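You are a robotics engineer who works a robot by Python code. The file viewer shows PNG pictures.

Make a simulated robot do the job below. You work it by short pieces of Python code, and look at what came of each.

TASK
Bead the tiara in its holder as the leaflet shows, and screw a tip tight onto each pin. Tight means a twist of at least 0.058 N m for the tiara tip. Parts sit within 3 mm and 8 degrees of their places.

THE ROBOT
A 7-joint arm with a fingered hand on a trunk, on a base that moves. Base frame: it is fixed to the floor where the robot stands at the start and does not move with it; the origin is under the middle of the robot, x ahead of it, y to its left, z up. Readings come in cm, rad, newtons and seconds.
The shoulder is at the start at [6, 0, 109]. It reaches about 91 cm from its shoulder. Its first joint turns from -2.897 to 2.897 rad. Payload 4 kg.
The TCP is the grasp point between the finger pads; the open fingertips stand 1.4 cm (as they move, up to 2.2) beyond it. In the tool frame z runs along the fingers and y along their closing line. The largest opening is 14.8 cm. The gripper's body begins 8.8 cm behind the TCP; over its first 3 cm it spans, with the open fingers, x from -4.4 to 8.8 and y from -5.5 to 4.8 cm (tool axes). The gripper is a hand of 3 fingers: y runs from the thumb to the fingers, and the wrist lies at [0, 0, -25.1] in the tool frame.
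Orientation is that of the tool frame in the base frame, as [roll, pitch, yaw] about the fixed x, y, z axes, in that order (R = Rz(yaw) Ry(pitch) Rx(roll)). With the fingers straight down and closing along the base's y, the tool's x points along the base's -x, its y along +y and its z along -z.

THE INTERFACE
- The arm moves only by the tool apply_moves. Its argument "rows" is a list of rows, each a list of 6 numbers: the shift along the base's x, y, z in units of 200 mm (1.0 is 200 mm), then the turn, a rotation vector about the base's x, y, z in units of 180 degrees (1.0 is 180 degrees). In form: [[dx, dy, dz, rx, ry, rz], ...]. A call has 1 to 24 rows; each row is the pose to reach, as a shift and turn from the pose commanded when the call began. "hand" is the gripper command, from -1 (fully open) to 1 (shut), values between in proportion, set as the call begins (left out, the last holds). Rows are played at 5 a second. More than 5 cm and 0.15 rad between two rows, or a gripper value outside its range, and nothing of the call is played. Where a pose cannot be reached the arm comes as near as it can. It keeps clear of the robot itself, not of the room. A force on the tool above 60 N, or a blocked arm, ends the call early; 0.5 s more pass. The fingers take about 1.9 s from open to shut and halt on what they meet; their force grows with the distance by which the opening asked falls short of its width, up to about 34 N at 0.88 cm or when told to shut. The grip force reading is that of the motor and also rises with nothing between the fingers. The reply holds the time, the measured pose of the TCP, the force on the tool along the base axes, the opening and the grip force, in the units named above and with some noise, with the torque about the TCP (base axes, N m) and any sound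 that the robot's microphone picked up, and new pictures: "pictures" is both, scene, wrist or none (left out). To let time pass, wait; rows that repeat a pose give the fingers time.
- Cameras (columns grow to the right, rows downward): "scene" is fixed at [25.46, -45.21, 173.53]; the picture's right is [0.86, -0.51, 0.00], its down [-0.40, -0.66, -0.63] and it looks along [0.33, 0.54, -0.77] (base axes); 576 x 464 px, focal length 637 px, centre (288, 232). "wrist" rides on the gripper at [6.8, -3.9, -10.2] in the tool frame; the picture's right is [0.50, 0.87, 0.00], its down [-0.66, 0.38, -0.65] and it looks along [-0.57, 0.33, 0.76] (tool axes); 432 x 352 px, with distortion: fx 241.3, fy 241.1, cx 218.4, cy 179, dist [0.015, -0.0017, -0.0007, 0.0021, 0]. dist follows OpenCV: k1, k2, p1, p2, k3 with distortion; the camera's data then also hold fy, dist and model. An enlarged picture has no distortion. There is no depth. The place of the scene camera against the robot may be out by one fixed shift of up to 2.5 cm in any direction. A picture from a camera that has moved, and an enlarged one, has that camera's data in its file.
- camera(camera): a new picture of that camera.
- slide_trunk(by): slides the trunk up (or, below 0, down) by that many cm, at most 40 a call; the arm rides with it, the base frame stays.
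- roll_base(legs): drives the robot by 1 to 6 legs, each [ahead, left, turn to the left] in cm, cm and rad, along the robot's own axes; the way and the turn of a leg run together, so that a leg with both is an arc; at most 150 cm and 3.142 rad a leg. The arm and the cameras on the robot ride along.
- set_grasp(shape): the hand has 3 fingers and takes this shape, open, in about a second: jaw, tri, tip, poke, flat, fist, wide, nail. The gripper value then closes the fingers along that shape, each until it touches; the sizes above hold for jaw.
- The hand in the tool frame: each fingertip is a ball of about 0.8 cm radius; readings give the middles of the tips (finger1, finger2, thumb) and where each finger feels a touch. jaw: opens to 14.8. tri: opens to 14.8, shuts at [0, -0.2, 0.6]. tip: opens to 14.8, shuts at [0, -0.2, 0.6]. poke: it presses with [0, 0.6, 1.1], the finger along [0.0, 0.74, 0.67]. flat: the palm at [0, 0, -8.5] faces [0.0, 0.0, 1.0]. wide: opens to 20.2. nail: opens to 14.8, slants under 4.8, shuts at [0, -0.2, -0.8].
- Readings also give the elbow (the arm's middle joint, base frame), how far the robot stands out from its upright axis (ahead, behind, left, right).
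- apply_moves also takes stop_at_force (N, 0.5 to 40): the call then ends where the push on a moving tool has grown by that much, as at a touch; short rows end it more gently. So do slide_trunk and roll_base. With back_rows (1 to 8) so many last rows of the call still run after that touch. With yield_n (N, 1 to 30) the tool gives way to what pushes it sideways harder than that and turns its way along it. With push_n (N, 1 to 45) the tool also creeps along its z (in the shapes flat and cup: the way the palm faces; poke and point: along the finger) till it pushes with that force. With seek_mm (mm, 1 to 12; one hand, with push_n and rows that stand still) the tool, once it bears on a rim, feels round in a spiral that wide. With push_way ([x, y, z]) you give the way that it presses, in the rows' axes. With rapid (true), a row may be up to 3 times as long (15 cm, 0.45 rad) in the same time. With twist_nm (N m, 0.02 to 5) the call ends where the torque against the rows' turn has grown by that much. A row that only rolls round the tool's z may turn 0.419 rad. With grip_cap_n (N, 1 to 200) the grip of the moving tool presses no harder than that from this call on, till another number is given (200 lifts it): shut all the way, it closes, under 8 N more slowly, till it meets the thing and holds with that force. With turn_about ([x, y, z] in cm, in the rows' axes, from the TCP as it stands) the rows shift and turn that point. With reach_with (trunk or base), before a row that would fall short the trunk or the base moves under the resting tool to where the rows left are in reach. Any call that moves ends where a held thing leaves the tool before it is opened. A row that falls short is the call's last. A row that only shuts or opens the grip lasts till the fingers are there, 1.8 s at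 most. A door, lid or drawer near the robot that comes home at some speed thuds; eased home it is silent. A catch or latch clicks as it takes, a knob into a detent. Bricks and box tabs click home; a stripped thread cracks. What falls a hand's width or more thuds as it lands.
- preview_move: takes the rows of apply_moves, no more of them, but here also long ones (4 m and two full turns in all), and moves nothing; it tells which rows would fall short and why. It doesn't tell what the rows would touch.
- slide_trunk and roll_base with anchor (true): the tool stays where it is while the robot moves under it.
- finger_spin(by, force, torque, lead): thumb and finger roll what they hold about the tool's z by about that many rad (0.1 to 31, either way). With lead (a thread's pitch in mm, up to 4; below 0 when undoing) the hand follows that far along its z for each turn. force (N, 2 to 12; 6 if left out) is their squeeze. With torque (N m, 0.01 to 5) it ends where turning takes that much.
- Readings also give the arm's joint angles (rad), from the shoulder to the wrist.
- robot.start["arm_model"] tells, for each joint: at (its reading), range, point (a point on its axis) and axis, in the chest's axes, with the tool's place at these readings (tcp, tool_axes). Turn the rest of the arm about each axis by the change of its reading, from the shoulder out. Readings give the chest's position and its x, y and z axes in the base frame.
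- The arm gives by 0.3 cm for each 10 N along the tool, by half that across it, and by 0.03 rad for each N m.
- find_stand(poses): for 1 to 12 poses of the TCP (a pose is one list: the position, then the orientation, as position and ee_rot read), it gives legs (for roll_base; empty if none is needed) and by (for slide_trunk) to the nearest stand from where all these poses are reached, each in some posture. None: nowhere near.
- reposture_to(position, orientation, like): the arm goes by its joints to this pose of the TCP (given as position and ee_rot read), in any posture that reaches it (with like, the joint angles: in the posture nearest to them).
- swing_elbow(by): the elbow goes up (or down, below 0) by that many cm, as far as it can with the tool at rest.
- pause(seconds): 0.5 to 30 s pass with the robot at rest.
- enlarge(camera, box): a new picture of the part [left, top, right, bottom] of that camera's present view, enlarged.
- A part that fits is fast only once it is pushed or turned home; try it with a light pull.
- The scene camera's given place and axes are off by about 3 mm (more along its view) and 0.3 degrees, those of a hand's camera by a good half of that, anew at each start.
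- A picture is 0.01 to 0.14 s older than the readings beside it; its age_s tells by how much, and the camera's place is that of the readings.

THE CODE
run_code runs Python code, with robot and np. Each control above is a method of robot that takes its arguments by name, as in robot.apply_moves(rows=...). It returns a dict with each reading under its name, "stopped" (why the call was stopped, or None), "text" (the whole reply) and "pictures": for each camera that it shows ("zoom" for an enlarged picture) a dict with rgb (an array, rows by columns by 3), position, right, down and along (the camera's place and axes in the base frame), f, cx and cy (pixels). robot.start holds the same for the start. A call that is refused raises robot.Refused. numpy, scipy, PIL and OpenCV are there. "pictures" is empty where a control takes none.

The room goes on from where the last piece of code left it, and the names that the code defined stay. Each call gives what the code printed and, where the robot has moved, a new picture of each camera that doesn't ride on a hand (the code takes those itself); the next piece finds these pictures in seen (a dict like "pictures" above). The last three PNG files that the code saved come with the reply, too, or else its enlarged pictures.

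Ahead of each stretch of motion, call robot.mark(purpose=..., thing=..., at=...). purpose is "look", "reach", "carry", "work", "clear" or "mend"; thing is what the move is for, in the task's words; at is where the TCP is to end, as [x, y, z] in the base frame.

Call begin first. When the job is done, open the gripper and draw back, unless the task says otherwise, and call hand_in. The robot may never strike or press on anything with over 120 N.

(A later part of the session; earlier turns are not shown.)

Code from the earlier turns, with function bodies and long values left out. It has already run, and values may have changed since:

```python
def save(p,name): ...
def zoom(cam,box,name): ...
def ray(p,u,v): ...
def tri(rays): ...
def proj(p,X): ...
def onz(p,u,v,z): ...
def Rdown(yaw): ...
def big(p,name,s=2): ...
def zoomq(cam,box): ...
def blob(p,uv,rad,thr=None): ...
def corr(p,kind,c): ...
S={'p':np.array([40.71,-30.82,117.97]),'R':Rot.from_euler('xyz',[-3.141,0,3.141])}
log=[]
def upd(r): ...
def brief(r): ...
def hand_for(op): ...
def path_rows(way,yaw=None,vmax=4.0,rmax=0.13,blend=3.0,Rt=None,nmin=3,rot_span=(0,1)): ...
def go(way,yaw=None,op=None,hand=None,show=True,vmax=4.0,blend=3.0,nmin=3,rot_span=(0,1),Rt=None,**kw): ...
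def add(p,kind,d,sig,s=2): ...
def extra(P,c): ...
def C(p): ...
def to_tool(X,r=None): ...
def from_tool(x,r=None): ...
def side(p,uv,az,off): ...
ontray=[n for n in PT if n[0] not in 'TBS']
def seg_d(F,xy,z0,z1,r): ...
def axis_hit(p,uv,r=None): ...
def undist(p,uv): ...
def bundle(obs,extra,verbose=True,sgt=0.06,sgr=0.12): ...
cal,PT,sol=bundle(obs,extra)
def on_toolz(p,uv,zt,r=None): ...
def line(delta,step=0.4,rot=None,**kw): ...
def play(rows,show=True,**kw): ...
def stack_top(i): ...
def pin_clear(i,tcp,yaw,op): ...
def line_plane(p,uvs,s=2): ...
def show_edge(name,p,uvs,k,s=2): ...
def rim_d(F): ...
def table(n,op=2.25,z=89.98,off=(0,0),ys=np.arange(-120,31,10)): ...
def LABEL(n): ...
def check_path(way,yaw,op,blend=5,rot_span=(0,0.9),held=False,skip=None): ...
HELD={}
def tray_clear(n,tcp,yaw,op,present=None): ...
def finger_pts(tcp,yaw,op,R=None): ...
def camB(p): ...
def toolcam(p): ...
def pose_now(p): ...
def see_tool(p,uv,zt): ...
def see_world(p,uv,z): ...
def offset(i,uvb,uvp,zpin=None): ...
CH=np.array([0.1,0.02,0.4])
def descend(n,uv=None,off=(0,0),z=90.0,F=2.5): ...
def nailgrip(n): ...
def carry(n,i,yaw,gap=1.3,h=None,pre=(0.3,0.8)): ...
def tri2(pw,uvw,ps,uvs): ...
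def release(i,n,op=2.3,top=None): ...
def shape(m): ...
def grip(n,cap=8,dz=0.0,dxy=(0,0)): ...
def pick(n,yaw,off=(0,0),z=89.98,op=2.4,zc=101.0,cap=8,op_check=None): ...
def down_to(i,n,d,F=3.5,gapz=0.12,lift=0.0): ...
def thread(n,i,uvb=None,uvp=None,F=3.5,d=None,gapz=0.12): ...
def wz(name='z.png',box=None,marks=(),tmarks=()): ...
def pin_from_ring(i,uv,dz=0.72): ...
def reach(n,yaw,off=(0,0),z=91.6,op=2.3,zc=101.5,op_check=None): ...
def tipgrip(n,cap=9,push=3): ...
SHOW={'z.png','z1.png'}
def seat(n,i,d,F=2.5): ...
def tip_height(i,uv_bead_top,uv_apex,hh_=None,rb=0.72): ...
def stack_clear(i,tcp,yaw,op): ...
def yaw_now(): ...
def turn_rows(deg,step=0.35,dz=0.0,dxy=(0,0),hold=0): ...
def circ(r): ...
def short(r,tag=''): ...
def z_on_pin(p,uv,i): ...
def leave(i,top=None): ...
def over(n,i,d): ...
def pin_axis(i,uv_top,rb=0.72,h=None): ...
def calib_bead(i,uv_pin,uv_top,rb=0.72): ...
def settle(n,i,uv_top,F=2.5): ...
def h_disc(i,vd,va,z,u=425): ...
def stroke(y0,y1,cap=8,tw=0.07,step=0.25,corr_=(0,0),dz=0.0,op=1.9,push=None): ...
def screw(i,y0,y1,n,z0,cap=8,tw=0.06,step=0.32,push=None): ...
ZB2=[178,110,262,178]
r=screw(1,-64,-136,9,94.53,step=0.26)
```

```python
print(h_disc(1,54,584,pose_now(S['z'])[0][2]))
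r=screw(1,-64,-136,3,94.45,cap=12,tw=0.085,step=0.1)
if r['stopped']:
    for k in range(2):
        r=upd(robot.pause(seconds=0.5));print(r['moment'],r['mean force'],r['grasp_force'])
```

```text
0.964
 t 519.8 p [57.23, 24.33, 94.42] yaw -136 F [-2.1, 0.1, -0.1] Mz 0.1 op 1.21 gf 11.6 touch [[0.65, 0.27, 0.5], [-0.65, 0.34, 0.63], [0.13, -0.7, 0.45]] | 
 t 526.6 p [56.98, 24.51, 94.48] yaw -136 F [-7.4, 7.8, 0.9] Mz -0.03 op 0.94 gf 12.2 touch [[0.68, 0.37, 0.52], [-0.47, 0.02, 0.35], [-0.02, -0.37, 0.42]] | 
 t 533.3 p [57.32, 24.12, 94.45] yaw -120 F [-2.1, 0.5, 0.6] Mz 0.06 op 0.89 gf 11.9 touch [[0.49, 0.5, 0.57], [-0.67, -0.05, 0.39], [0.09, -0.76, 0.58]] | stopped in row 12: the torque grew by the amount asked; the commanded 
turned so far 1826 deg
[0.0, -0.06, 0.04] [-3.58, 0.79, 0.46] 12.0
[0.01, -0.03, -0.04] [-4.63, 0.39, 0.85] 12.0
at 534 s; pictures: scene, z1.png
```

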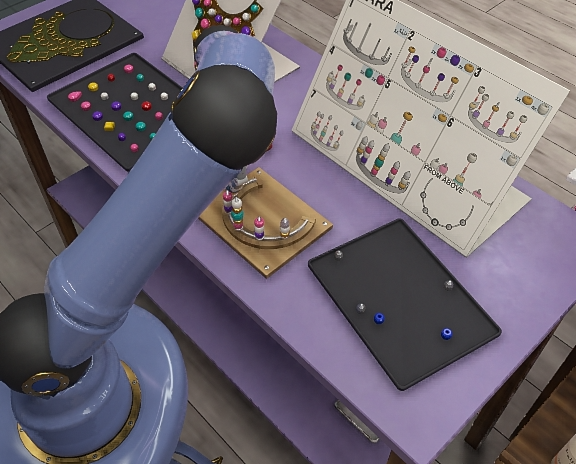

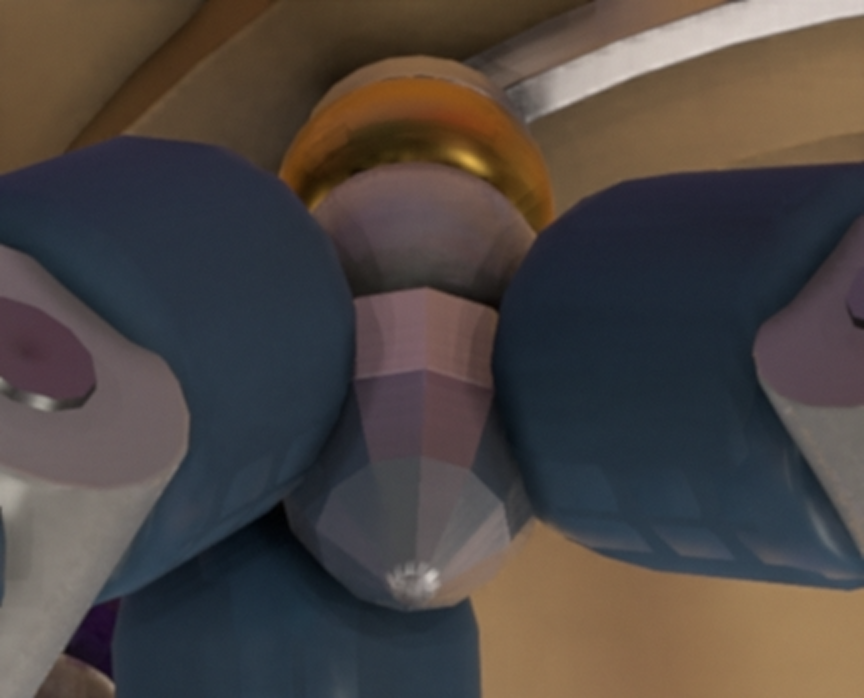

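```python
keys=set()
for r in log: keys|=set(r.keys())
print(keys)
for r in log:
    t=r.get('text','')
    if 'sound' in t or 'crack' in t or 'click' in t or 'thud' in t:
        print(r['time'],[l for l in t.split('\n') if any(w in l for w in ('sound','crack','click','thud'))])
for r in log[-14:]:
    print(r['time'],r['position'],r['force'],r['moment'],r['opening'],r['grasp_force'],(r['stopped'] or '')[:50], r.get('fingertips'))
wz('z.png')
```

```text
{'out of reach, approached as far as the arm can', 'fingers rolled', 'trunk travel left (down, up)', 'joint angles', 'touch', 'elbow', 'fingertips', 'stopped in row 6', 'stands out', 'opening', 'stopped in row 3', 'force', 'ee_rot', 'text', 'strokes', 'mean force', 'grasp_force', 'moment', 'chest position', 'stopped', 'position', 'chest axes', "joints allow a turn about the tool's z of", 'stopped in row 5', 'stopped in row 12', 'time', 'stopped in row 7', 'shape', 'robot x, y, heading'}
503.5 [57.26, 24.17, 94.71] [0.1, -1.1, -0.8] [-0.03, 0.02, -0.04] 2.02 0.1  [[1.44, 0.84, 0.6], [-1.5, 0.83, 0.52], [0.0, -1.71, 0.53]]
505.4 [57.29, 24.23, 94.64] [0.3, -1.0, 0.3] [0.02, -0.01, 0.02] 1.22 5.7  [[1.07, 0.66, 0.49], [-1.04, 0.57, 0.51], [-0.07, -1.33, 0.58]]
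507.5 [57.23, 24.11, 94.49] [1.0, 0.7, 0.1] [0.02, -0.02, -0.02] 1.86 0.0  [[1.57, 0.97, 0.59], [-1.48, 0.79, 0.56], [0.04, -1.68, 0.62]]
509.5 [57.25, 24.29, 94.42] [-1.4, -0.6, 0.8] [0.01, 0.03, 0.02] 1.07 5.6  [[1.13, 0.63, 0.63], [-1.12, 0.56, 0.46], [-0.04, -1.32, 0.57]]
511.7 [57.28, 24.24, 94.45] [-0.4, 0.2, -0.3] [-0.02, 0.02, 0.0] 1.82 0.0  [[1.57, 0.99, 0.53], [-1.58, 0.95, 0.6], [0.04, -1.73, 0.64]]
513.6 [57.2, 24.28, 94.41] [-2.3, 1.0, 0.3] [-0.01, 0.05, 0.06] 1.06 8.2  [[1.39, 0.5, 0.47], [-0.96, 0.72, 0.59], [0.05, -1.26, 0.68]]
515.7 [57.28, 24.32, 94.47] [-0.2, 0.0, -0.3] [0.04, 0.01, -0.01] 1.92 0.1  [[1.51, 0.81, 0.65], [-1.51, 0.94, 0.66], [0.02, -1.81, 0.53]]
519.8 [57.23, 24.33, 94.42] [-2.1, 0.1, -0.1] [0.0, -0.03, 0.1] 1.21 11.6  [[1.13, 0.5, 0.53], [-1.08, 0.4, 0.58], [0.01, -1.2, 0.51]]
521.9 [57.26, 24.22, 94.38] [0.1, -0.2, 0.5] [-0.01, -0.03, 0.01] 1.85 0.0  [[1.53, 0.86, 0.65], [-1.55, 0.86, 0.63], [0.03, -1.65, 0.6]]
526.6 [56.98, 24.51, 94.48] [-7.4, 7.8, 0.9] [0.03, 0.04, -0.03] 0.94 12.2  [[1.24, 0.32, 0.51], [-0.85, -0.23, 0.19], [0.01, -0.88, 0.33]]
529.2 [57.47, 24.25, 94.44] [-0.7, -0.2, 0.5] [0.0, -0.01, 0.04] 1.86 0.0  [[1.56, 0.88, 0.57], [-1.52, 0.84, 0.61], [-0.08, -1.66, 0.56]]
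533.3 [57.32, 24.12, 94.45] [-2.1, 0.5, 0.6] [0.04, -0.01, 0.06] 0.89 11.9 stopped in row 12: the torque grew by the amount a [[0.9, 0.77, 0.62], [-1.24, -0.14, 0.4], [0.04, -1.27, 0.68]]
533.8 [57.31, 24.16, 94.28] [-3.9, -0.3, -0.1] [0.0, -0.06, 0.04] 0.87 12.0  [[0.98, 0.78, 0.61], [-1.07, -0.26, 0.4], [0.0, -1.16, 0.61]]
534.3 [57.28, 24.12, 94.33] [-4.8, 0.3, 0.5] [0.01, -0.03, -0.04] 0.88 12.0  [[1.06, 0.81, 0.62], [-1.08, -0.13, 0.44], [-0.03, -1.13, 0.51]]
at 534 s; pictures: z.png
```

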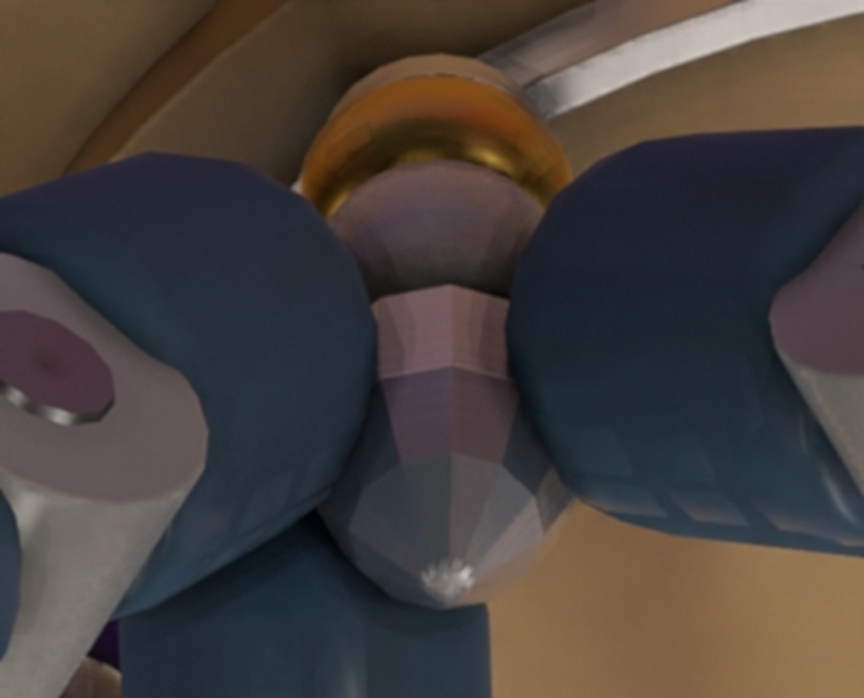

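```python
robot.mark(purpose='work',thing='tiara tip',at=[57.27,24.25,94.45])
p=S['p'];print(p)
r=stroke(-75,-112,cap=11,tw=0.08,step=0.07,corr_=(57.24-p[0],24.27-p[1]),dz=0.1)
m=[r['moment'][2]]
for k in range(2):
    r=upd(robot.pause(seconds=0.5));m.append(r['moment'][2]);print(r['force'],r['moment'],r['fingertips'])
print(m,np.mean(m))
wz('z1.png')
```

```text
[57.28 24.12 94.33]
 t 541.0 p [57.41, 24.29, 94.52] yaw -112 F [0.4, -0.6, 0.4] Mz 0.02 op 1.19 gf 11.2 touch [[0.48, 0.3, 0.48], [-0.67, 0.26, 0.42], [-0.01, -0.78, 0.59]] | 
[-0.9, -0.8, -0.2] [0.03, -0.03, 0.06] [[1.02, 0.62, 0.49], [-1.12, 0.75, 0.49], [-0.05, -1.25, 0.51]]
[-0.4, 0.3, 0.4] [0.02, 0.02, 0.06] [[1.02, 0.62, 0.49], [-1.12, 0.75, 0.49], [-0.05, -1.25, 0.51]]
[0.02, 0.06, 0.06] 0.04666666666666667
at 542 s; pictures: scene, z1.png
```

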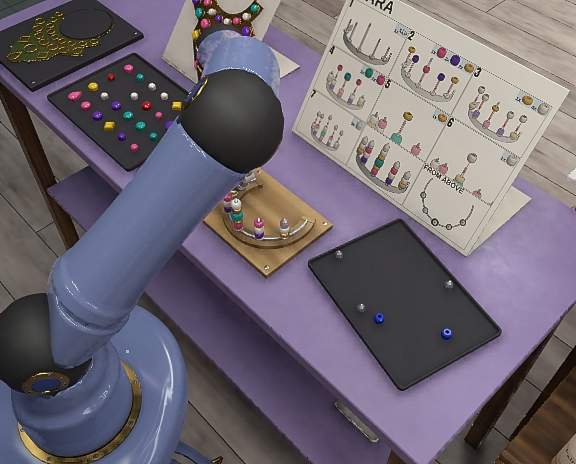

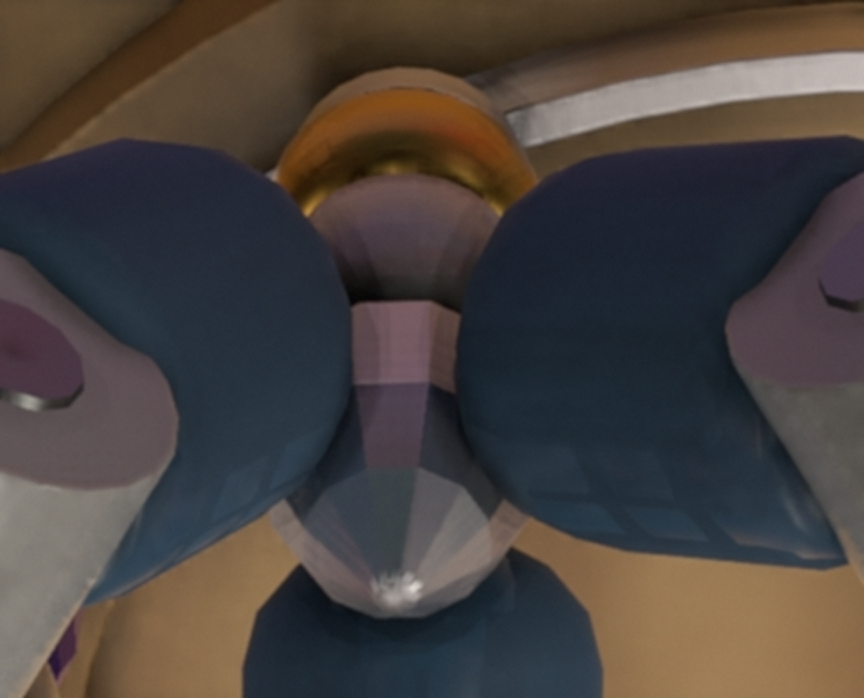

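```python
print(yaw_now())
r=play(turn_rows(-16,0.06),show=False,twist_nm=0.07);short(r)
m=[r['moment'][2]]
for k in range(2):
    r=upd(robot.pause(seconds=0.5));m.append(r['moment'][2]);print(r['force'],r['moment'],r['fingertips'])
print(m,np.mean(m),yaw_now())
wz('z1.png')
```

```text
-111.87476416800779
 t 543.3 p [57.26, 24.3, 94.62] yaw -128 F [-3.4, 1.1, 0.4] Mz 0.04 op 1.23 gf 10.6 touch [[0.63, 0.32, 0.55], [-0.81, 0.19, 0.51], [-0.08, -0.65, 0.47]] | 
[-2.3, 1.2, 0.3] [0.03, 0.0, 0.02] [[1.03, 0.6, 0.5], [-1.18, 0.44, 0.48], [-0.02, -1.2, 0.49]]
[-3.5, 0.4, 0.6] [0.01, 0.05, 0.03] [[1.03, 0.6, 0.5], [-1.18, 0.51, 0.45], [-0.02, -1.2, 0.49]]
[0.04, 0.02, 0.03] 0.03 -127.86082985054516
at 544 s; pictures: scene, z1.png
```

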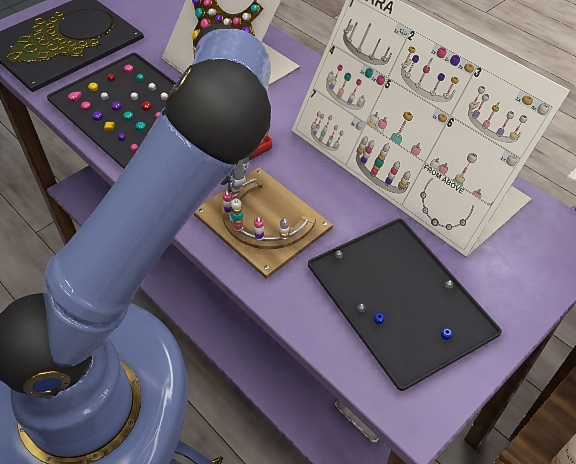

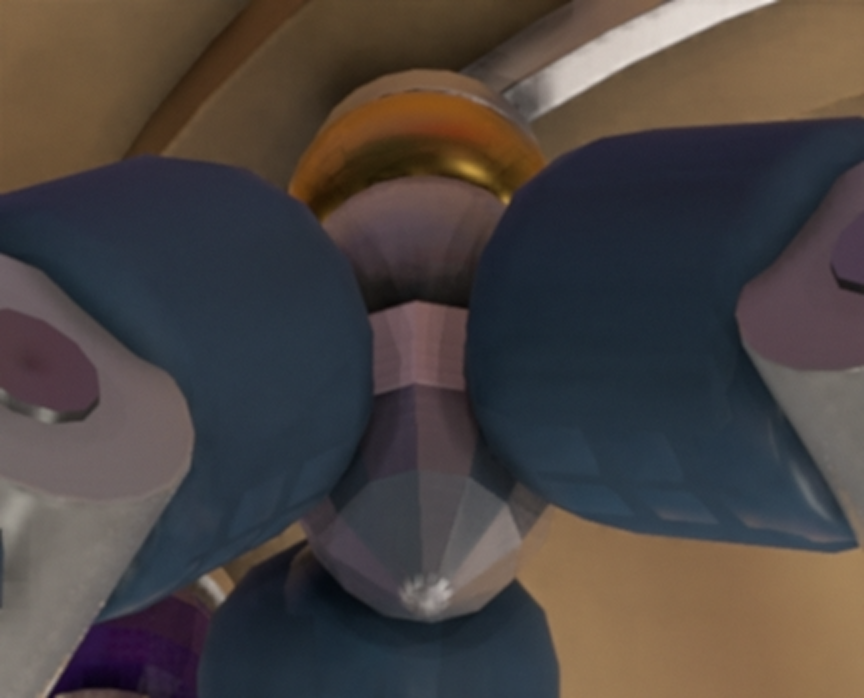

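```python
def yw(r):
    from scipy.spatial.transform import Rotation as Ro
    R=Ro.from_euler('xyz',r['ee_rot']); y=R.apply([0,1,0]); return round(np.degrees(np.arctan2(-y[0],y[1])))
for r in log:
    if 335<r['time']<420 or r['time']>500:
        print(r['time'],r['position'],yw(r),r['force'],r['moment'][2],r['opening'],r['grasp_force'],(r['stopped'] or '')[:30], r.get('fingertips'))
for r in log:
    if 'strokes' in r: print(r['text'][:700])
```

```text
375.6 [60.11, 11.43, 94.51] 152 [-0.8, -0.9, 0.0] -0.01 1.71 0.1  [[1.49, 0.89, 0.58], [-1.49, 0.85, 0.62], [0.03, -1.72, 0.6]]
378.9 [60.42, 11.55, 94.5] -14 [0.5, 0.0, 0.7] -0.02 1.86 0.1  [[1.63, 0.88, 0.58], [-1.64, 0.92, 0.54], [-0.04, -1.81, 0.66]]
379.6 [59.81, 11.5, 94.7] -14 [-0.3, 0.2, 0.0] -0.01 1.87 0.1  [[1.51, 0.89, 0.55], [-1.64, 0.92, 0.54], [-0.04, -1.81, 0.66]]
380.8 [59.82, 11.47, 94.66] -14 [1.5, -0.8, -0.5] 0.01 0.9 4.7  [[1.19, 0.54, 0.62], [-1.11, 0.64, 0.57], [0.01, -1.19, 0.6]]
383.2 [59.71, 11.5, 94.59] -92 [-0.2, -0.1, -0.2] 0.03 0.89 3.9  [[1.18, 0.6, 0.42], [-1.11, 0.64, 0.57], [0.08, -0.98, 0.55]]
385.3 [59.89, 11.61, 94.71] -21 [-0.3, 0.3, 0.7] 0.0 1.86 0.0  [[1.56, 0.74, 0.6], [-1.31, 0.74, 0.51], [0.03, -1.67, 0.58]]
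387.3 [59.88, 11.55, 94.75] -93 [-1.1, 0.8, -0.3] 0.07 1.01 6.0  [[1.11, 0.44, 0.62], [-1.26, 0.59, 0.61], [0.01, -1.23, 0.5]]
389.4 [60.01, 11.63, 94.69] -21 [1.2, 0.3, 0.2] -0.03 1.73 0.1  [[1.5, 0.83, 0.63], [-1.59, 0.78, 0.56], [0.01, -1.66, 0.62]]
392.0 [59.92, 11.64, 94.85] -93 [-0.2, 0.8, 1.2] 0.09 0.97 8.3 stopped in row 7: the torque g [[0.98, 0.56, 0.44], [-1.29, 0.39, 0.6], [0.03, -1.27, 0.49]]
392.5 [59.9, 11.63, 94.84] -93 [0.1, -1.1, 2.1] 0.08 1.04 7.7  [[1.0, 0.6, 0.53], [-1.28, 0.55, 0.58], [0.03, -1.27, 0.49]]
393.0 [59.9, 11.62, 94.85] -93 [-1.2, -0.3, 2.0] 0.05 1.03 8.2  [[1.0, 0.6, 0.53], [-1.28, 0.55, 0.58], [0.03, -1.27, 0.49]]
393.5 [59.89, 11.63, 94.85] -93 [-0.3, -2.0, 0.9] 0.04 0.99 8.2  [[1.0, 0.6, 0.53], [-1.28, 0.55, 0.58], [0.03, -1.27, 0.49]]
394.0 [59.89, 11.62, 94.85] -93 [-0.8, -0.6, 2.1] 0.07 0.99 6.7  [[1.0, 0.6, 0.53], [-1.23, 0.64, 0.55], [0.03, -1.27, 0.49]]
395.9 [60.0, 11.65, 94.53] -30 [-0.2, -0.6, 1.0] -0.04 1.84 0.1  [[1.38, 0.83, 0.56], [-1.54, 0.92, 0.58], [-0.06, -1.72, 0.43]]
400.4 [60.07, 11.64, 94.44] -80 [0.8, -0.4, 0.1] 0.1 0.96 11.4 stopped in row 12: the torque  [[0.92, 0.45, 0.53], [-1.13, 0.68, 0.52], [0.01, -1.24, 0.58]]
400.9 [60.09, 11.65, 94.43] -80 [1.6, 0.5, 1.1] 0.09 1.01 12.1  [[0.92, 0.45, 0.53], [-1.13, 0.68, 0.52], [0.01, -1.24, 0.58]]
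401.4 [60.09, 11.65, 94.43] -80 [1.6, 0.5, 0.0] 0.09 1.01 12.4  [[0.92, 0.45, 0.53], [-1.13, 0.68, 0.52], [0.01, -1.24, 0.58]]
403.5 [59.96, 11.63, 97.59] -80 [-0.6, 0.2, 0.1] 0.01 2.11 0.1  [[1.53, 0.88, 0.58], [-1.59, 0.9, 0.63], [-0.02, -1.81, 0.65]]
405.7 [69.12, -7.88, 92.11] -100 [-0.3, 0.1, 0.4] 0.01 2.21 0.1  [[1.67, 0.89, 0.66], [-1.59, 0.9, 0.63], [0.0, -1.98, 0.58]]
407.8 [69.05, -7.67, 89.81] -100 [0.7, 0.3, 0.2] -0.03 2.31 0.1 stopped in row 6: the force on [[1.67, 0.89, 0.66], [-1.59, 0.9, 0.63], [0.0, -1.98, 0.58]]
409.8 [69.06, -7.7, 89.87] -100 [-1.0, 0.6, 2.9] -0.01 1.19 8.9  [[1.1, 0.61, 0.52], [-1.12, 0.64, 0.46], [-0.02, -1.21, 0.51]]
413.9 [57.07, 24.08, 96.85] -95 [-0.3, 0.0, -0.5] 0.02 1.22 8.5  [[1.09, 0.71, 0.47], [-1.12, 0.64, 0.46], [-0.02, -1.21, 0.51]]
414.7 [57.21, 24.13, 95.92] -95 [0.8, 1.2, -0.6] -0.03 1.22 8.8  [[1.09, 0.71, 0.47], [-1.12, 0.64, 0.46], [-0.02, -1.21, 0.51]]
416.4 [57.24, 24.22, 95.07] -95 [0.3, -0.6, -0.7] -0.01 1.16 8.9 stopped in row 6: the force on [[1.09, 0.71, 0.47], [-1.12, 0.68, 0.53], [-0.02, -1.21, 0.51]]
418.0 [57.14, 24.22, 94.93] -136 [0.3, -0.5, -0.2] 0.02 1.17 9.1  [[1.2, 0.63, 0.43], [-1.12, 0.68, 0.53], [-0.02, -1.21, 0.51]]
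501.4 [57.09, 24.28, 94.49] -136 [0.6, 1.0, 1.1] 0.02 1.18 8.2  [[1.2, 0.6, 0.51], [-1.11, 0.6, 0.53], [0.02, -1.2, 0.46]]
503.5 [57.26, 24.17, 94.71] -64 [0.1, -1.1, -0.8] -0.04 2.02 0.1  [[1.44, 0.84, 0.6], [-1.5, 0.83, 0.52], [0.0, -1.71, 0.53]]
505.4 [57.29, 24.23, 94.64] -136 [0.3, -1.0, 0.3] 0.02 1.22 5.7  [[1.07, 0.66, 0.49], [-1.04, 0.57, 0.51], [-0.07, -1.33, 0.58]]
507.5 [57.23, 24.11, 94.49] -64 [1.0, 0.7, 0.1] -0.02 1.86 0.0  [[1.57, 0.97, 0.59], [-1.48, 0.79, 0.56], [0.04, -1.68, 0.62]]
509.5 [57.25, 24.29, 94.42] -136 [-1.4, -0.6, 0.8] 0.02 1.07 5.6  [[1.13, 0.63, 0.63], [-1.12, 0.56, 0.46], [-0.04, -1.32, 0.57]]
511.7 [57.28, 24.24, 94.45] -64 [-0.4, 0.2, -0.3] 0.0 1.82 0.0  [[1.57, 0.99, 0.53], [-1.58, 0.95, 0.6], [0.04, -1.73, 0.64]]
513.6 [57.2, 24.28, 94.41] -136 [-2.3, 1.0, 0.3] 0.06 1.06 8.2  [[1.39, 0.5, 0.47], [-0.96, 0.72, 0.59], [0.05, -1.26, 0.68]]
515.7 [57.28, 24.32, 94.47] -64 [-0.2, 0.0, -0.3] -0.01 1.92 0.1  [[1.51, 0.81, 0.65], [-1.51, 0.94, 0.66], [0.02, -1.81, 0.53]]
519.8 [57.23, 24.33, 94.42] -136 [-2.1, 0.1, -0.1] 0.1 1.21 11.6  [[1.13, 0.5, 0.53], [-1.08, 0.4, 0.58], [0.01, -1.2, 0.51]]
521.9 [57.26, 24.22, 94.38] -64 [0.1, -0.2, 0.5] 0.01 1.85 0.0  [[1.53, 0.86, 0.65], [-1.55, 0.86, 0.63], [0.03, -1.65, 0.6]]
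526.6 [56.98, 24.51, 94.48] -136 [-7.4, 7.8, 0.9] -0.03 0.94 12.2  [[1.24, 0.32, 0.51], [-0.85, -0.23, 0.19], [0.01, -0.88, 0.33]]
529.2 [57.47, 24.25, 94.44] -64 [-0.7, -0.2, 0.5] 0.04 1.86 0.0  [[1.56, 0.88, 0.57], [-1.52, 0.84, 0.61], [-0.08, -1.66, 0.56]]
533.3 [57.32, 24.12, 94.45] -120 [-2.1, 0.5, 0.6] 0.06 0.89 11.9 stopped in row 12: the torque  [[0.9, 0.77, 0.62], [-1.24, -0.14, 0.4], [0.04, -1.27, 0.68]]
533.8 [57.31, 24.16, 94.28] -120 [-3.9, -0.3, -0.1] 0.04 0.87 12.0  [[0.98, 0.78, 0.61], [-1.07, -0.26, 0.4], [0.0, -1.16, 0.61]]
534.3 [57.28, 24.12, 94.33] -121 [-4.8, 0.3, 0.5] -0.04 0.88 12.0  [[1.06, 0.81, 0.62], [-1.08, -0.13, 0.44], [-0.03, -1.13, 0.51]]
537.1 [57.36, 24.26, 94.55] -75 [0.3, 0.0, 0.3] -0.01 2.02 0.1  [[1.54, 0.92, 0.63], [-1.52, 0.73, 0.45], [0.01, -1.79, 0.43]]
541.0 [57.41, 24.29, 94.52] -112 [0.4, -0.6, 0.4] 0.02 1.19 11.2  [[1.02, 0.62, 0.49], [-1.12, 0.75, 0.49], [-0.05, -1.25, 0.51]]
541.5 [57.41, 24.29, 94.52] -112 [-0.9, -0.8, -0.2] 0.06 1.19 10.7  [[1.02, 0.62, 0.49], [-1.12, 0.75, 0.49], [-0.05, -1.25, 0.51]]
542.0 [57.41, 24.29, 94.52] -112 [-0.4, 0.3, 0.4] 0.06 1.19 11.0  [[1.02, 0.62, 0.49], [-1.12, 0.75, 0.49], [-0.05, -1.25, 0.51]]
543.3 [57.26, 24.3, 94.62] -128 [-3.4, 1.1, 0.4] 0.04 1.23 10.6  [[1.03, 0.6, 0.5], [-1.27, 0.33, 0.54], [-0.02, -1.2, 0.49]]
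543.8 [57.24, 24.29, 94.62] -128 [-2.3, 1.2, 0.3] 0.02 1.3 11.4  [[1.03, 0.6, 0.5], [-1.18, 0.44, 0.48], [-0.02, -1.2, 0.49]]
544.3 [57.23, 24.29, 94.63] -128 [-3.5, 0.4, 0.6] 0.03 1.19 11.0  [[1.03, 0.6, 0.5], [-1.18, 0.51, 0.45], [-0.02, -1.2, 0.49]]
time: 306.4
position: [60.14, 11.52, 94.72]
ee_rot: [-3.137, 0.0, 2.152]
force: [0.3, -0.2, 1.0]
mean force: [-0.08, -0.13, 0.34]
moment: [-0.02, -0.02, 0.01]
opening: 1.91
grasp_force: 0.1
shape: tip
fingertips: [[1.47, 0.78, 0.65], [-1.52, 0.9, 0.6], [0.03, -1.72, 0.6]]
joint angles: [-2.068, -0.799, -1.806, 1.99, -0.885, 1.122, 0.476]
elbow: [42.87, -12.84, 132.0]
trunk travel left (down, up): [-52.6, 6.4]
robot x, y, heading: [15.95, -2.67, 0.402]
stands out: [51.9, 33.0, 31.7, 29.9]
chest position: [15.84, -2.99, 109.1]
chest axes: [[0.9205, 0.3908, -0.0001], [-0.3908, 0.9205, 0.0], [0.0001, 0.0, 1.0]]
fingers rolled: 6.301
strokes: 4
time: 375.6
position: [60.11, 11.43, 94.51]
ee_rot: [-3.138, 0.006, -0.486]
force: [-0.8, -0.9, 0.0]
mean force: [0.07, -0.26, -0.07]
moment: [-0.01, 0.02, -0.01]
opening: 1.71
grasp_force: 0.1
shape: tip
fingertips: [[1.49, 0.89, 0.58], [-1.49, 0.85, 0.62], [0.03, -1.72, 0.6]]
joint angles: [-2.344, -0.476, -2.292, 1.993, -0.459, 0.874, 2.758]
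elbow: [38.7, -4.94, 137.81]
trunk travel left (down, up): [-52.6, 6.4]
robot x, y, heading: [15.95, -2.67, 0.402]
stands out: [56.7, 33.0, 31.7, 29.9]
chest position: [15.84, -2.99, 109.1]
chest axes: [[0.9205, 0.3908, -0.0001], [-0.3908, 0.9205, 0.0], [0.0, 0.0001, 1.0]]
fingers rolled: 21.468
strokes: 8
at 544 s; pictures: none, as the robot has not moved
```

```python
p=S['p']
r=stroke(-80,-118,cap=18,tw=0.09,step=0.05,corr_=(57.3-p[0],24.27-p[1]),dz=94.4-p[2])
m=[r['moment'][2]]
for k in range(2):
    r=upd(robot.pause(seconds=0.5));m.append(r['moment'][2]);print(r['force'],r['moment'],r['fingertips'])
print(m,np.mean(m),yaw_now())
print([l for x in log[-4:] for l in x['text'].split('\n') if any(w in l for w in ('sound','crack','click','heard'))])
wz('z1.png')
```

```text
back t 546.2 p [57.39, 24.32, 94.41] yaw -80 F [-0.1, 0.0, 0.1] Mz 0.01 op 1.79 gf 0.1 touch [None, None, [-0.09, -0.8, 0.55]] | 
 t 548.8 p [57.41, 23.95, 94.37] yaw -97 F [-0.6, -2.5, 0.5] Mz 0.09 op 0.92 gf 18.9 touch [[0.29, 0.6, 0.48], [-0.41, 0.29, 0.52], [0.1, -0.83, 0.51]] | stopped in row 8: the torque grew by the amount asked; the commanded p
[-8.2, -7.4, 1.0] [-0.02, 0.03, 0.0] [[-0.85, 0.69, -0.36], [-0.69, -0.62, 0.13], [-0.04, -0.98, 0.48]]
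[-2.4, -8.8, 5.7] [-0.06, -0.01, 0.02] [[-0.81, 0.61, 0.02], [-0.9, -0.52, 0.48], [-0.06, -1.35, 0.65]]
[0.09, 0.0, 0.02] 0.03666666666666667 -97.37970200043218
[]
at 550 s; pictures: scene, z1.png
```

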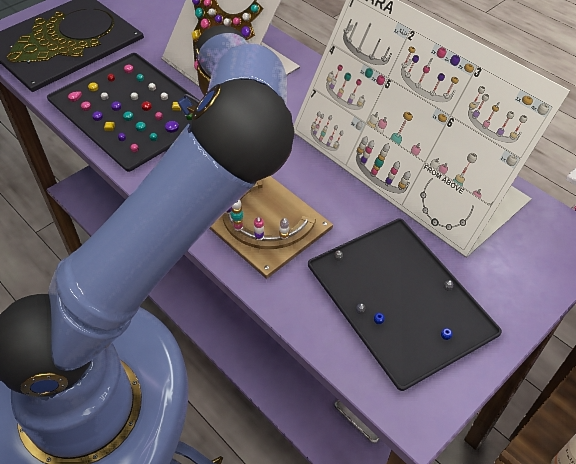

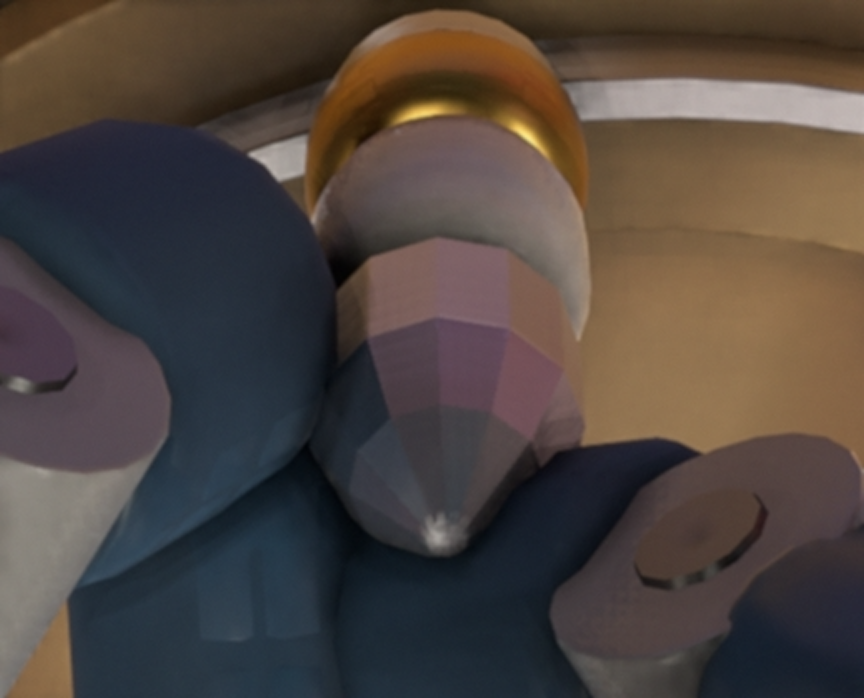

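```python
print(S['p'],S['r']['position'])
r=leave(1,top=97.6)
print(r['fingertips'])
wz('z1.png')
z=robot.enlarge(camera='scene',box=[190,160,340,280])
```

```text
[57.35 23.98 94.54] [57.35, 23.98, 94.54]
leave t 552.2 p [57.35, 24.19, 97.35] yaw -97 F [-0.9, 0.5, -0.5] Mz 0.02 op 2.04 gf 0.1 touch None | 
[[1.54, 0.79, 0.65], [-1.6, 0.89, 0.62], [-0.03, -1.86, 0.6]]
at 552 s; pictures: scene, z1.png
```

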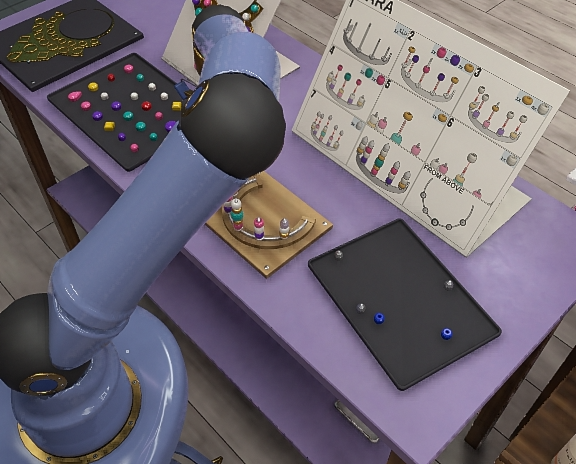

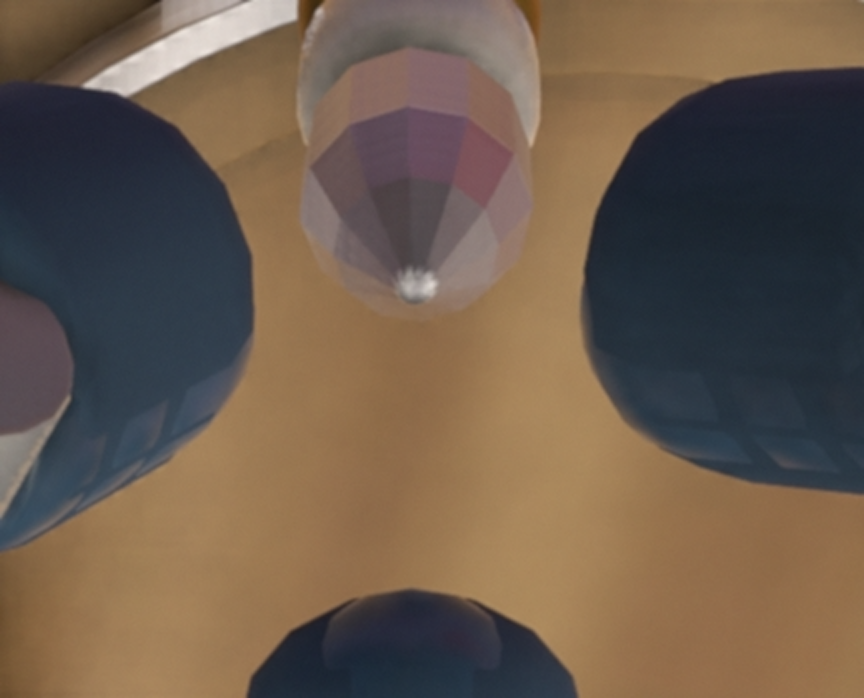

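```python
print(PT['tip4'],ontray)
SHOW.add('z2.png')
r=reach('tip4',-35,z=92.2,op=2.15,zc=101.5)
wz('z2.png',marks=[PT['tip4']])
```

```text
[63.34798245 -5.64645159 90.11777036] ['blue1', 'blue2', 'tip1', 'tip2', 'tip4']
rows 14 least pin clearance 1.41
t 555.3 p [63.6, -5.72, 92.23] rot [-3.137, -0.003, 2.534] F [0.5, -0.1, 0.2] M [0.02, 0.02, 0.03] open 2.04 gf 0.2 stop None
    fingertips: [[1.54, 0.79, 0.65], [-1.6, 0.89, 0.62], [-0.03, -1.86, 0.6]] | joints allow a turn about the tool's z of: [3.665, -2.793]
  predicted px 414 296
at 555 s; pictures: scene, z2.png
```

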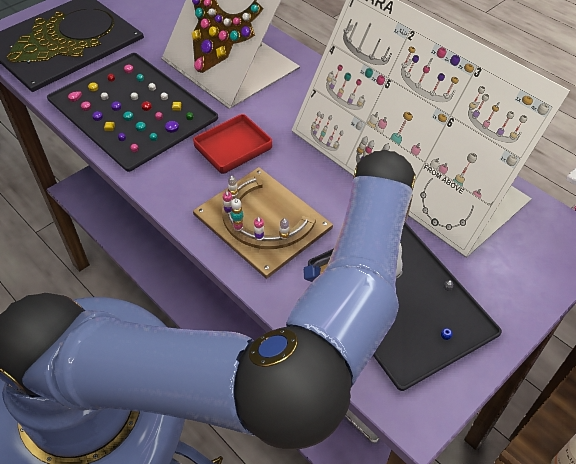

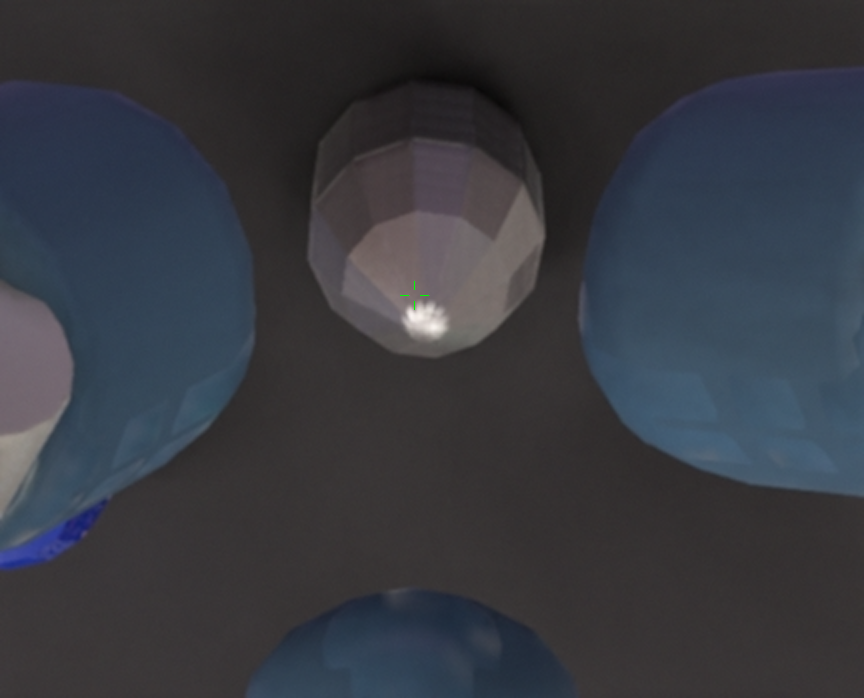

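```python
b=see_world(S['z'],(426,320),PT['tip4'][2]);print(b,PT['blue1'],PT['blue2'])
table('tip4',2.1,89.85,(0,0),[-50,-45,-40,-35,-30,-25])
P,R=pose_now(S['z'])
for n in('blue1','blue2'): print(n,R.inv().apply(PT[n]-b).round(2))
wz('z2.png',box=[150,90,300,220],marks=[PT['blue1'],PT['blue2']])
```

```text
[63.51412198 -5.59357401 90.11777036] [64.69020811 -8.51795287 89.59353204] [ 71.72223059 -15.85401003  89.63066631]
tip4 -50:0.6/-0.0 -45:0.8/0.1 -40:0.9/0.2 -35:1.1/0.4 -30:0.9/0.4 -25:0.8/0.3
blue1 [-2.64 -1.72  0.52]
blue2 [-12.6   -3.71   0.46]
  predicted px 170 352
  predicted px -197 747
at 555 s; pictures: z2.png
```

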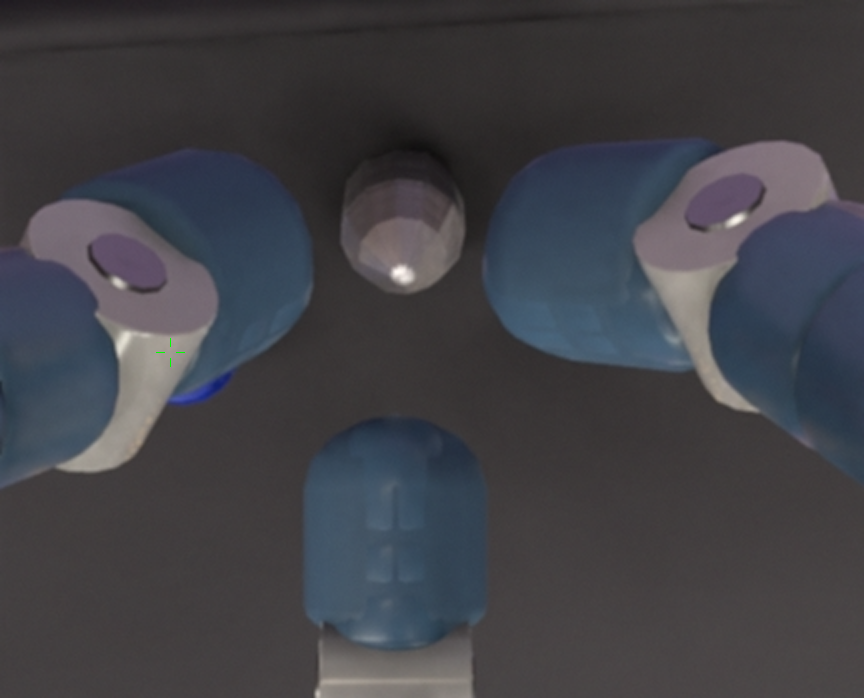

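```python
r=descend('tip4',(426,320),z=89.8)
r=tipgrip('tip4')
T=PT['T2']
for op in (1.3,1.9):
    print(op,' '.join('%d:%.2f'%(y,stack_clear(2,[T[0],T[1],96.15],y,op)) for y in range(-20,-111,-6)))
print(HELD)
```

```text
bead seen [64.14 -5.38 90.12] shift [0.61 0.27]
t 557.2 p [64.15, -5.54, 89.99] rot [-3.137, -0.001, 2.534] F [0.2, 0.7, 0.8] M [-0.03, -0.02, -0.01] open 2.09 gf 0.0 stop stopped in row 6: the force on the tool changed by as much as was asked; the commanded pose now lies on the row's line, as far along as the tool got
    fingertips: [[1.54, 0.79, 0.65], [-1.6, 0.89, 0.62], [-0.03, -1.86, 0.6]] | touch: [-, [-1.39, 0.99, 1.45], -] | joints allow a turn about the tool's z of: [3.665, -2.793] | stopped in row 6: the force on the tool changed by as much as was asked; the commanded pose now lies on the row's line, as far along as the tool got
t 559.4 p [64.02, -5.49, 89.91] rot [-3.137, -0.003, 2.534] F [0.1, -0.1, 2.1] M [-0.01, 0.03, 0.04] open 1.08 gf 8.7 stop None
    mean force: [-0.08, -0.11, 3.1] | fingertips: [[1.29, 0.71, 0.49], [-0.68, 0.39, 0.56], [0.0, -1.34, 0.52]] | touch: [[0.95, 0.49, 0.67], [-0.19, 0.23, 0.42], [0.3, -0.8, 0.59]] | joints allow a turn about the tool's z of: [3.665, -2.793]
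held top at tool z -0.2
1.3 -20:-0.22 -26:0.03 -32:0.29 -38:0.57 -44:0.86 -50:1.16 -56:1.45 -62:1.72 -68:1.67 -74:1.39 -80:1.10 -86:0.80 -92:0.51 -98:0.23 -104:-0.03 -110:-0.26
1.9 -20:-0.38 -26:-0.10 -32:0.20 -38:0.52 -44:0.85 -50:1.16 -56:1.47 -62:1.67 -68:1.52 -74:1.39 -80:1.10 -86:0.78 -92:0.46 -98:0.14 -104:-0.16 -110:-0.43
{'n': 'tip4', 'zt': np.float64(-0.19651972306185428)}
at 559 s; pictures: scene, 561_zoom.png
```

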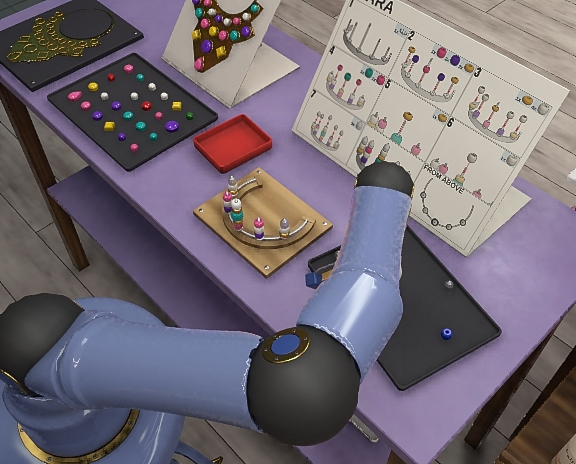

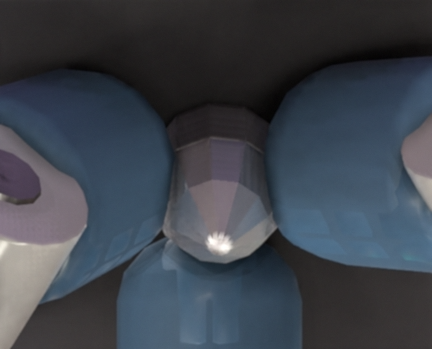

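```python
wz('z1.png')
print(circ(S['r']))
```

```text
[ 0.48089582 -0.08238937]
at 559 s; pictures: z1.png
```

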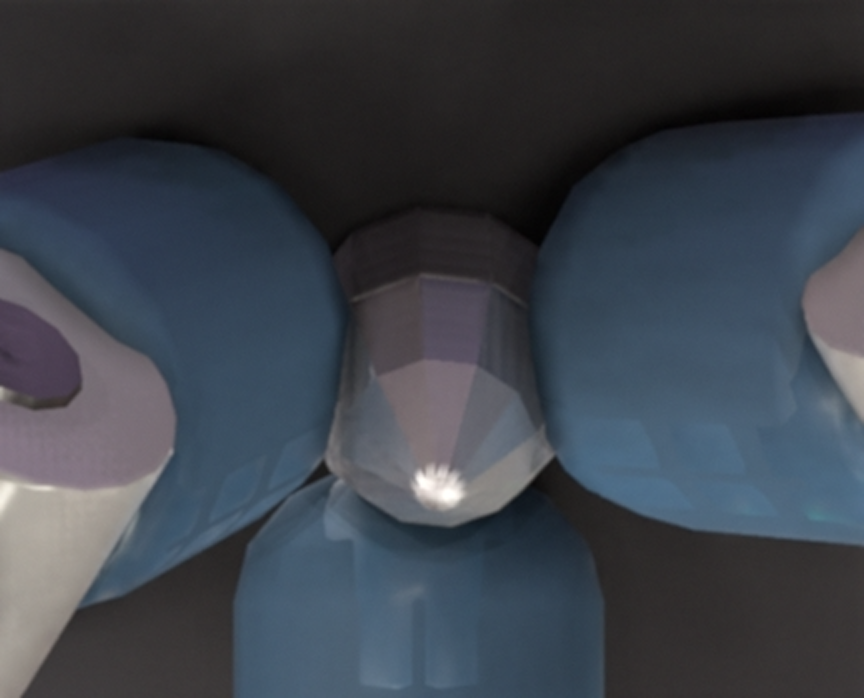

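```python
P,R=pose_now(S['z']);c=see_tool(S['z'],(438,487),-0.2);d=R.apply(np.r_[(c-CH)[:2],0]);print(c,CH,d)
robot.mark(purpose='mend',thing='tiara tip',at=[P[0]+d[0],P[1]+d[1],89.9])
r=play([[0]*6,[d[0]/20,d[1]/20,0.05/20,0,0,0]],hand=hand_for(1.8),grip_cap_n=200,show=False);short(r)
r=tipgrip('tip4');print(circ(r))
wz('z1.png')
```

```text
[ 0.59623955 -0.14579907 -0.2       ] [0.1  0.02 0.4 ] [-0.50189727  0.14777976  0.00181502]
 t 560.9 p [63.46, -5.34, 89.87] yaw -35 F [0.7, 0.8, 0.8] Mz -0.01 op 2.05 gf 5.9 touch [[1.53, 0.97, 1.4], None, None] | 
t 561.6 p [63.47, -5.35, 89.85] rot [-3.137, -0.001, 2.534] F [-0.3, 0.1, 0.2] M [-0.03, -0.01, 0.01] open 1.91 gf 9.6 stop stopped in row 1: the held thing left the tool; the commanded pose is now the measured one
    fingertips: [[1.35, 0.71, 0.38], [-0.78, 0.4, 0.32], [-0.07, -1.47, 0.37]] | touch: [[0.85, 0.27, 0.52], [-0.28, 0.2, 0.53], [0.12, -0.83, 0.49]] | joints allow a turn about the tool's z of: [3.665, -2.793] | stopped in row 1: the held thing left the tool; the commanded pose is now the measured one
held top at tool z -0.28
[ 0.30969586 -0.1636618 ]
at 562 s; pictures: scene, z1.png
```

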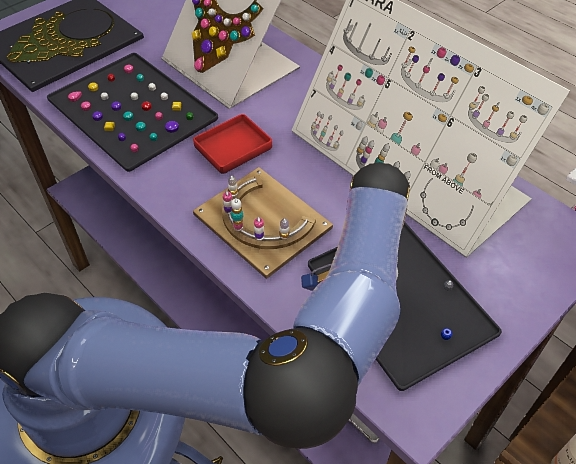

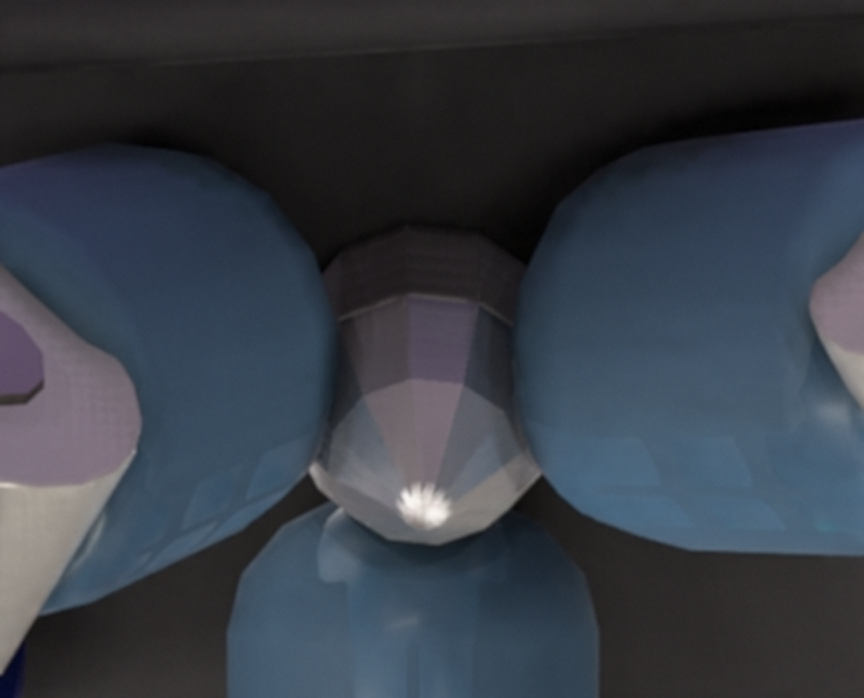

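```python
for r in log[-3:]: print(r['text'][:900],'\n')
wz('z1.png')
print(see_world(S['z'],(424,505),90.12),see_tool(S['z'],(424,505),-0.27))
```

```text
time: 559.4
position: [64.02, -5.49, 89.91]
ee_rot: [-3.137, -0.003, 2.534]
force: [0.1, -0.1, 2.1]
mean force: [-0.08, -0.11, 3.1]
moment: [-0.01, 0.03, 0.04]
opening: 1.08
grasp_force: 8.7
shape: tip
fingertips: [[1.29, 0.71, 0.49], [-0.68, 0.39, 0.56], [0.0, -1.34, 0.52]]
touch: [[0.95, 0.49, 0.67], [-0.19, 0.23, 0.42], [0.3, -0.8, 0.59]]
joint angles: [-1.693, -1.122, -1.738, 1.937, -1.192, 1.276, -0.168]
elbow: [39.84, -25.02, 123.1]
joints allow a turn about the tool's z of: [3.665, -2.793]
trunk travel left (down, up): [-52.7, 6.3]
robot x, y, heading: [15.95, -2.67, 0.402]
stands out: [48.6, 33.0, 31.7, 37.7]
chest position: [15.89, -2.94, 109.24]
chest axes: [[0.9205, 0.3908, 0.0001], [-0.3908, 0.9205, 0.0], [-0.0001, 0.0, 1.0]] 

time: 560.9
position: [63.46, -5.34, 89.87]
ee_rot: [-3.137, -0.001, 2.534]
force: [0.7, 0.8, 0.8]
moment: [0.04, 0.07, -0.01]
opening: 2.05
grasp_force: 5.9
shape: tip
fingertips: [[1.66, 0.99, 0.45], [-1.15, 0.75, 0.53], [-0.01, -1.69, 0.52]]
touch: [[1.53, 0.97, 1.4], -, -]
joint angles: [-1.681, -1.117, -1.733, 1.962, -1.194, 1.269, -0.155]
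elbow: [39.61, -25.64, 123.12]
joints allow a turn about the tool's z of: [3.665, -2.793]
trunk travel left (down, up): [-52.7, 6.3]
robot x, y, heading: [15.95, -2.67, 0.402]
stands out: [48.4, 33.0, 31.7, 37.7]
chest position: [15.91, -2.94, 109.24]
chest axes: [[0.9205, 0.3908, -0.0001], [-0.3908, 0.9205, 0.0], [0.0001, 0.0, 1.0]] 

time: 561.6
position: [63.47, -5.35, 89.85]
ee_rot: [-3.137, -0.001, 2.534]
force: [-0.3, 0.1, 0.2]
moment: [-0.03, -0.01, 0.01]
opening: 1.91
grasp_force: 9.6
shape: tip
fingertips: [[1.35, 0.71, 0.38], [-0.78, 0.4, 0.32], [-0.07, -1.47, 0.37]]
touch: [[0.85, 0.27, 0.52], [-0.28, 0.2, 0.53], [0.12, -0.83, 0.49]]
joint angles: [-1.682, -1.117, -1.735, 1.96, -1.194, 1.269, -0.157]
elbow: [39.61, -25.64, 123.12]
joints allow a turn about the tool's z of: [3.665, -2.793]
trunk travel left (down, up): [-52.7, 6.3]
robot x, y, heading: [15.95, -2.67, 0.402]
stands out: [48.3, 33.0, 31.7, 37.8]
chest position: [15.91, -2.94, 109.24]
chest axes: [[0.9205, 0.3908, 0.0], [-0.3908, 0.9205, 0.0], [0.0, 0.0, 1.0]]
stopped in row 1: the held thing left the tool; the commanded pose is now the measured one 

[62.93951836 -5.20495085 90.12      ] [ 0.51037355 -0.17644973 -0.27      ]
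at 562 s; pictures: z1.png
```

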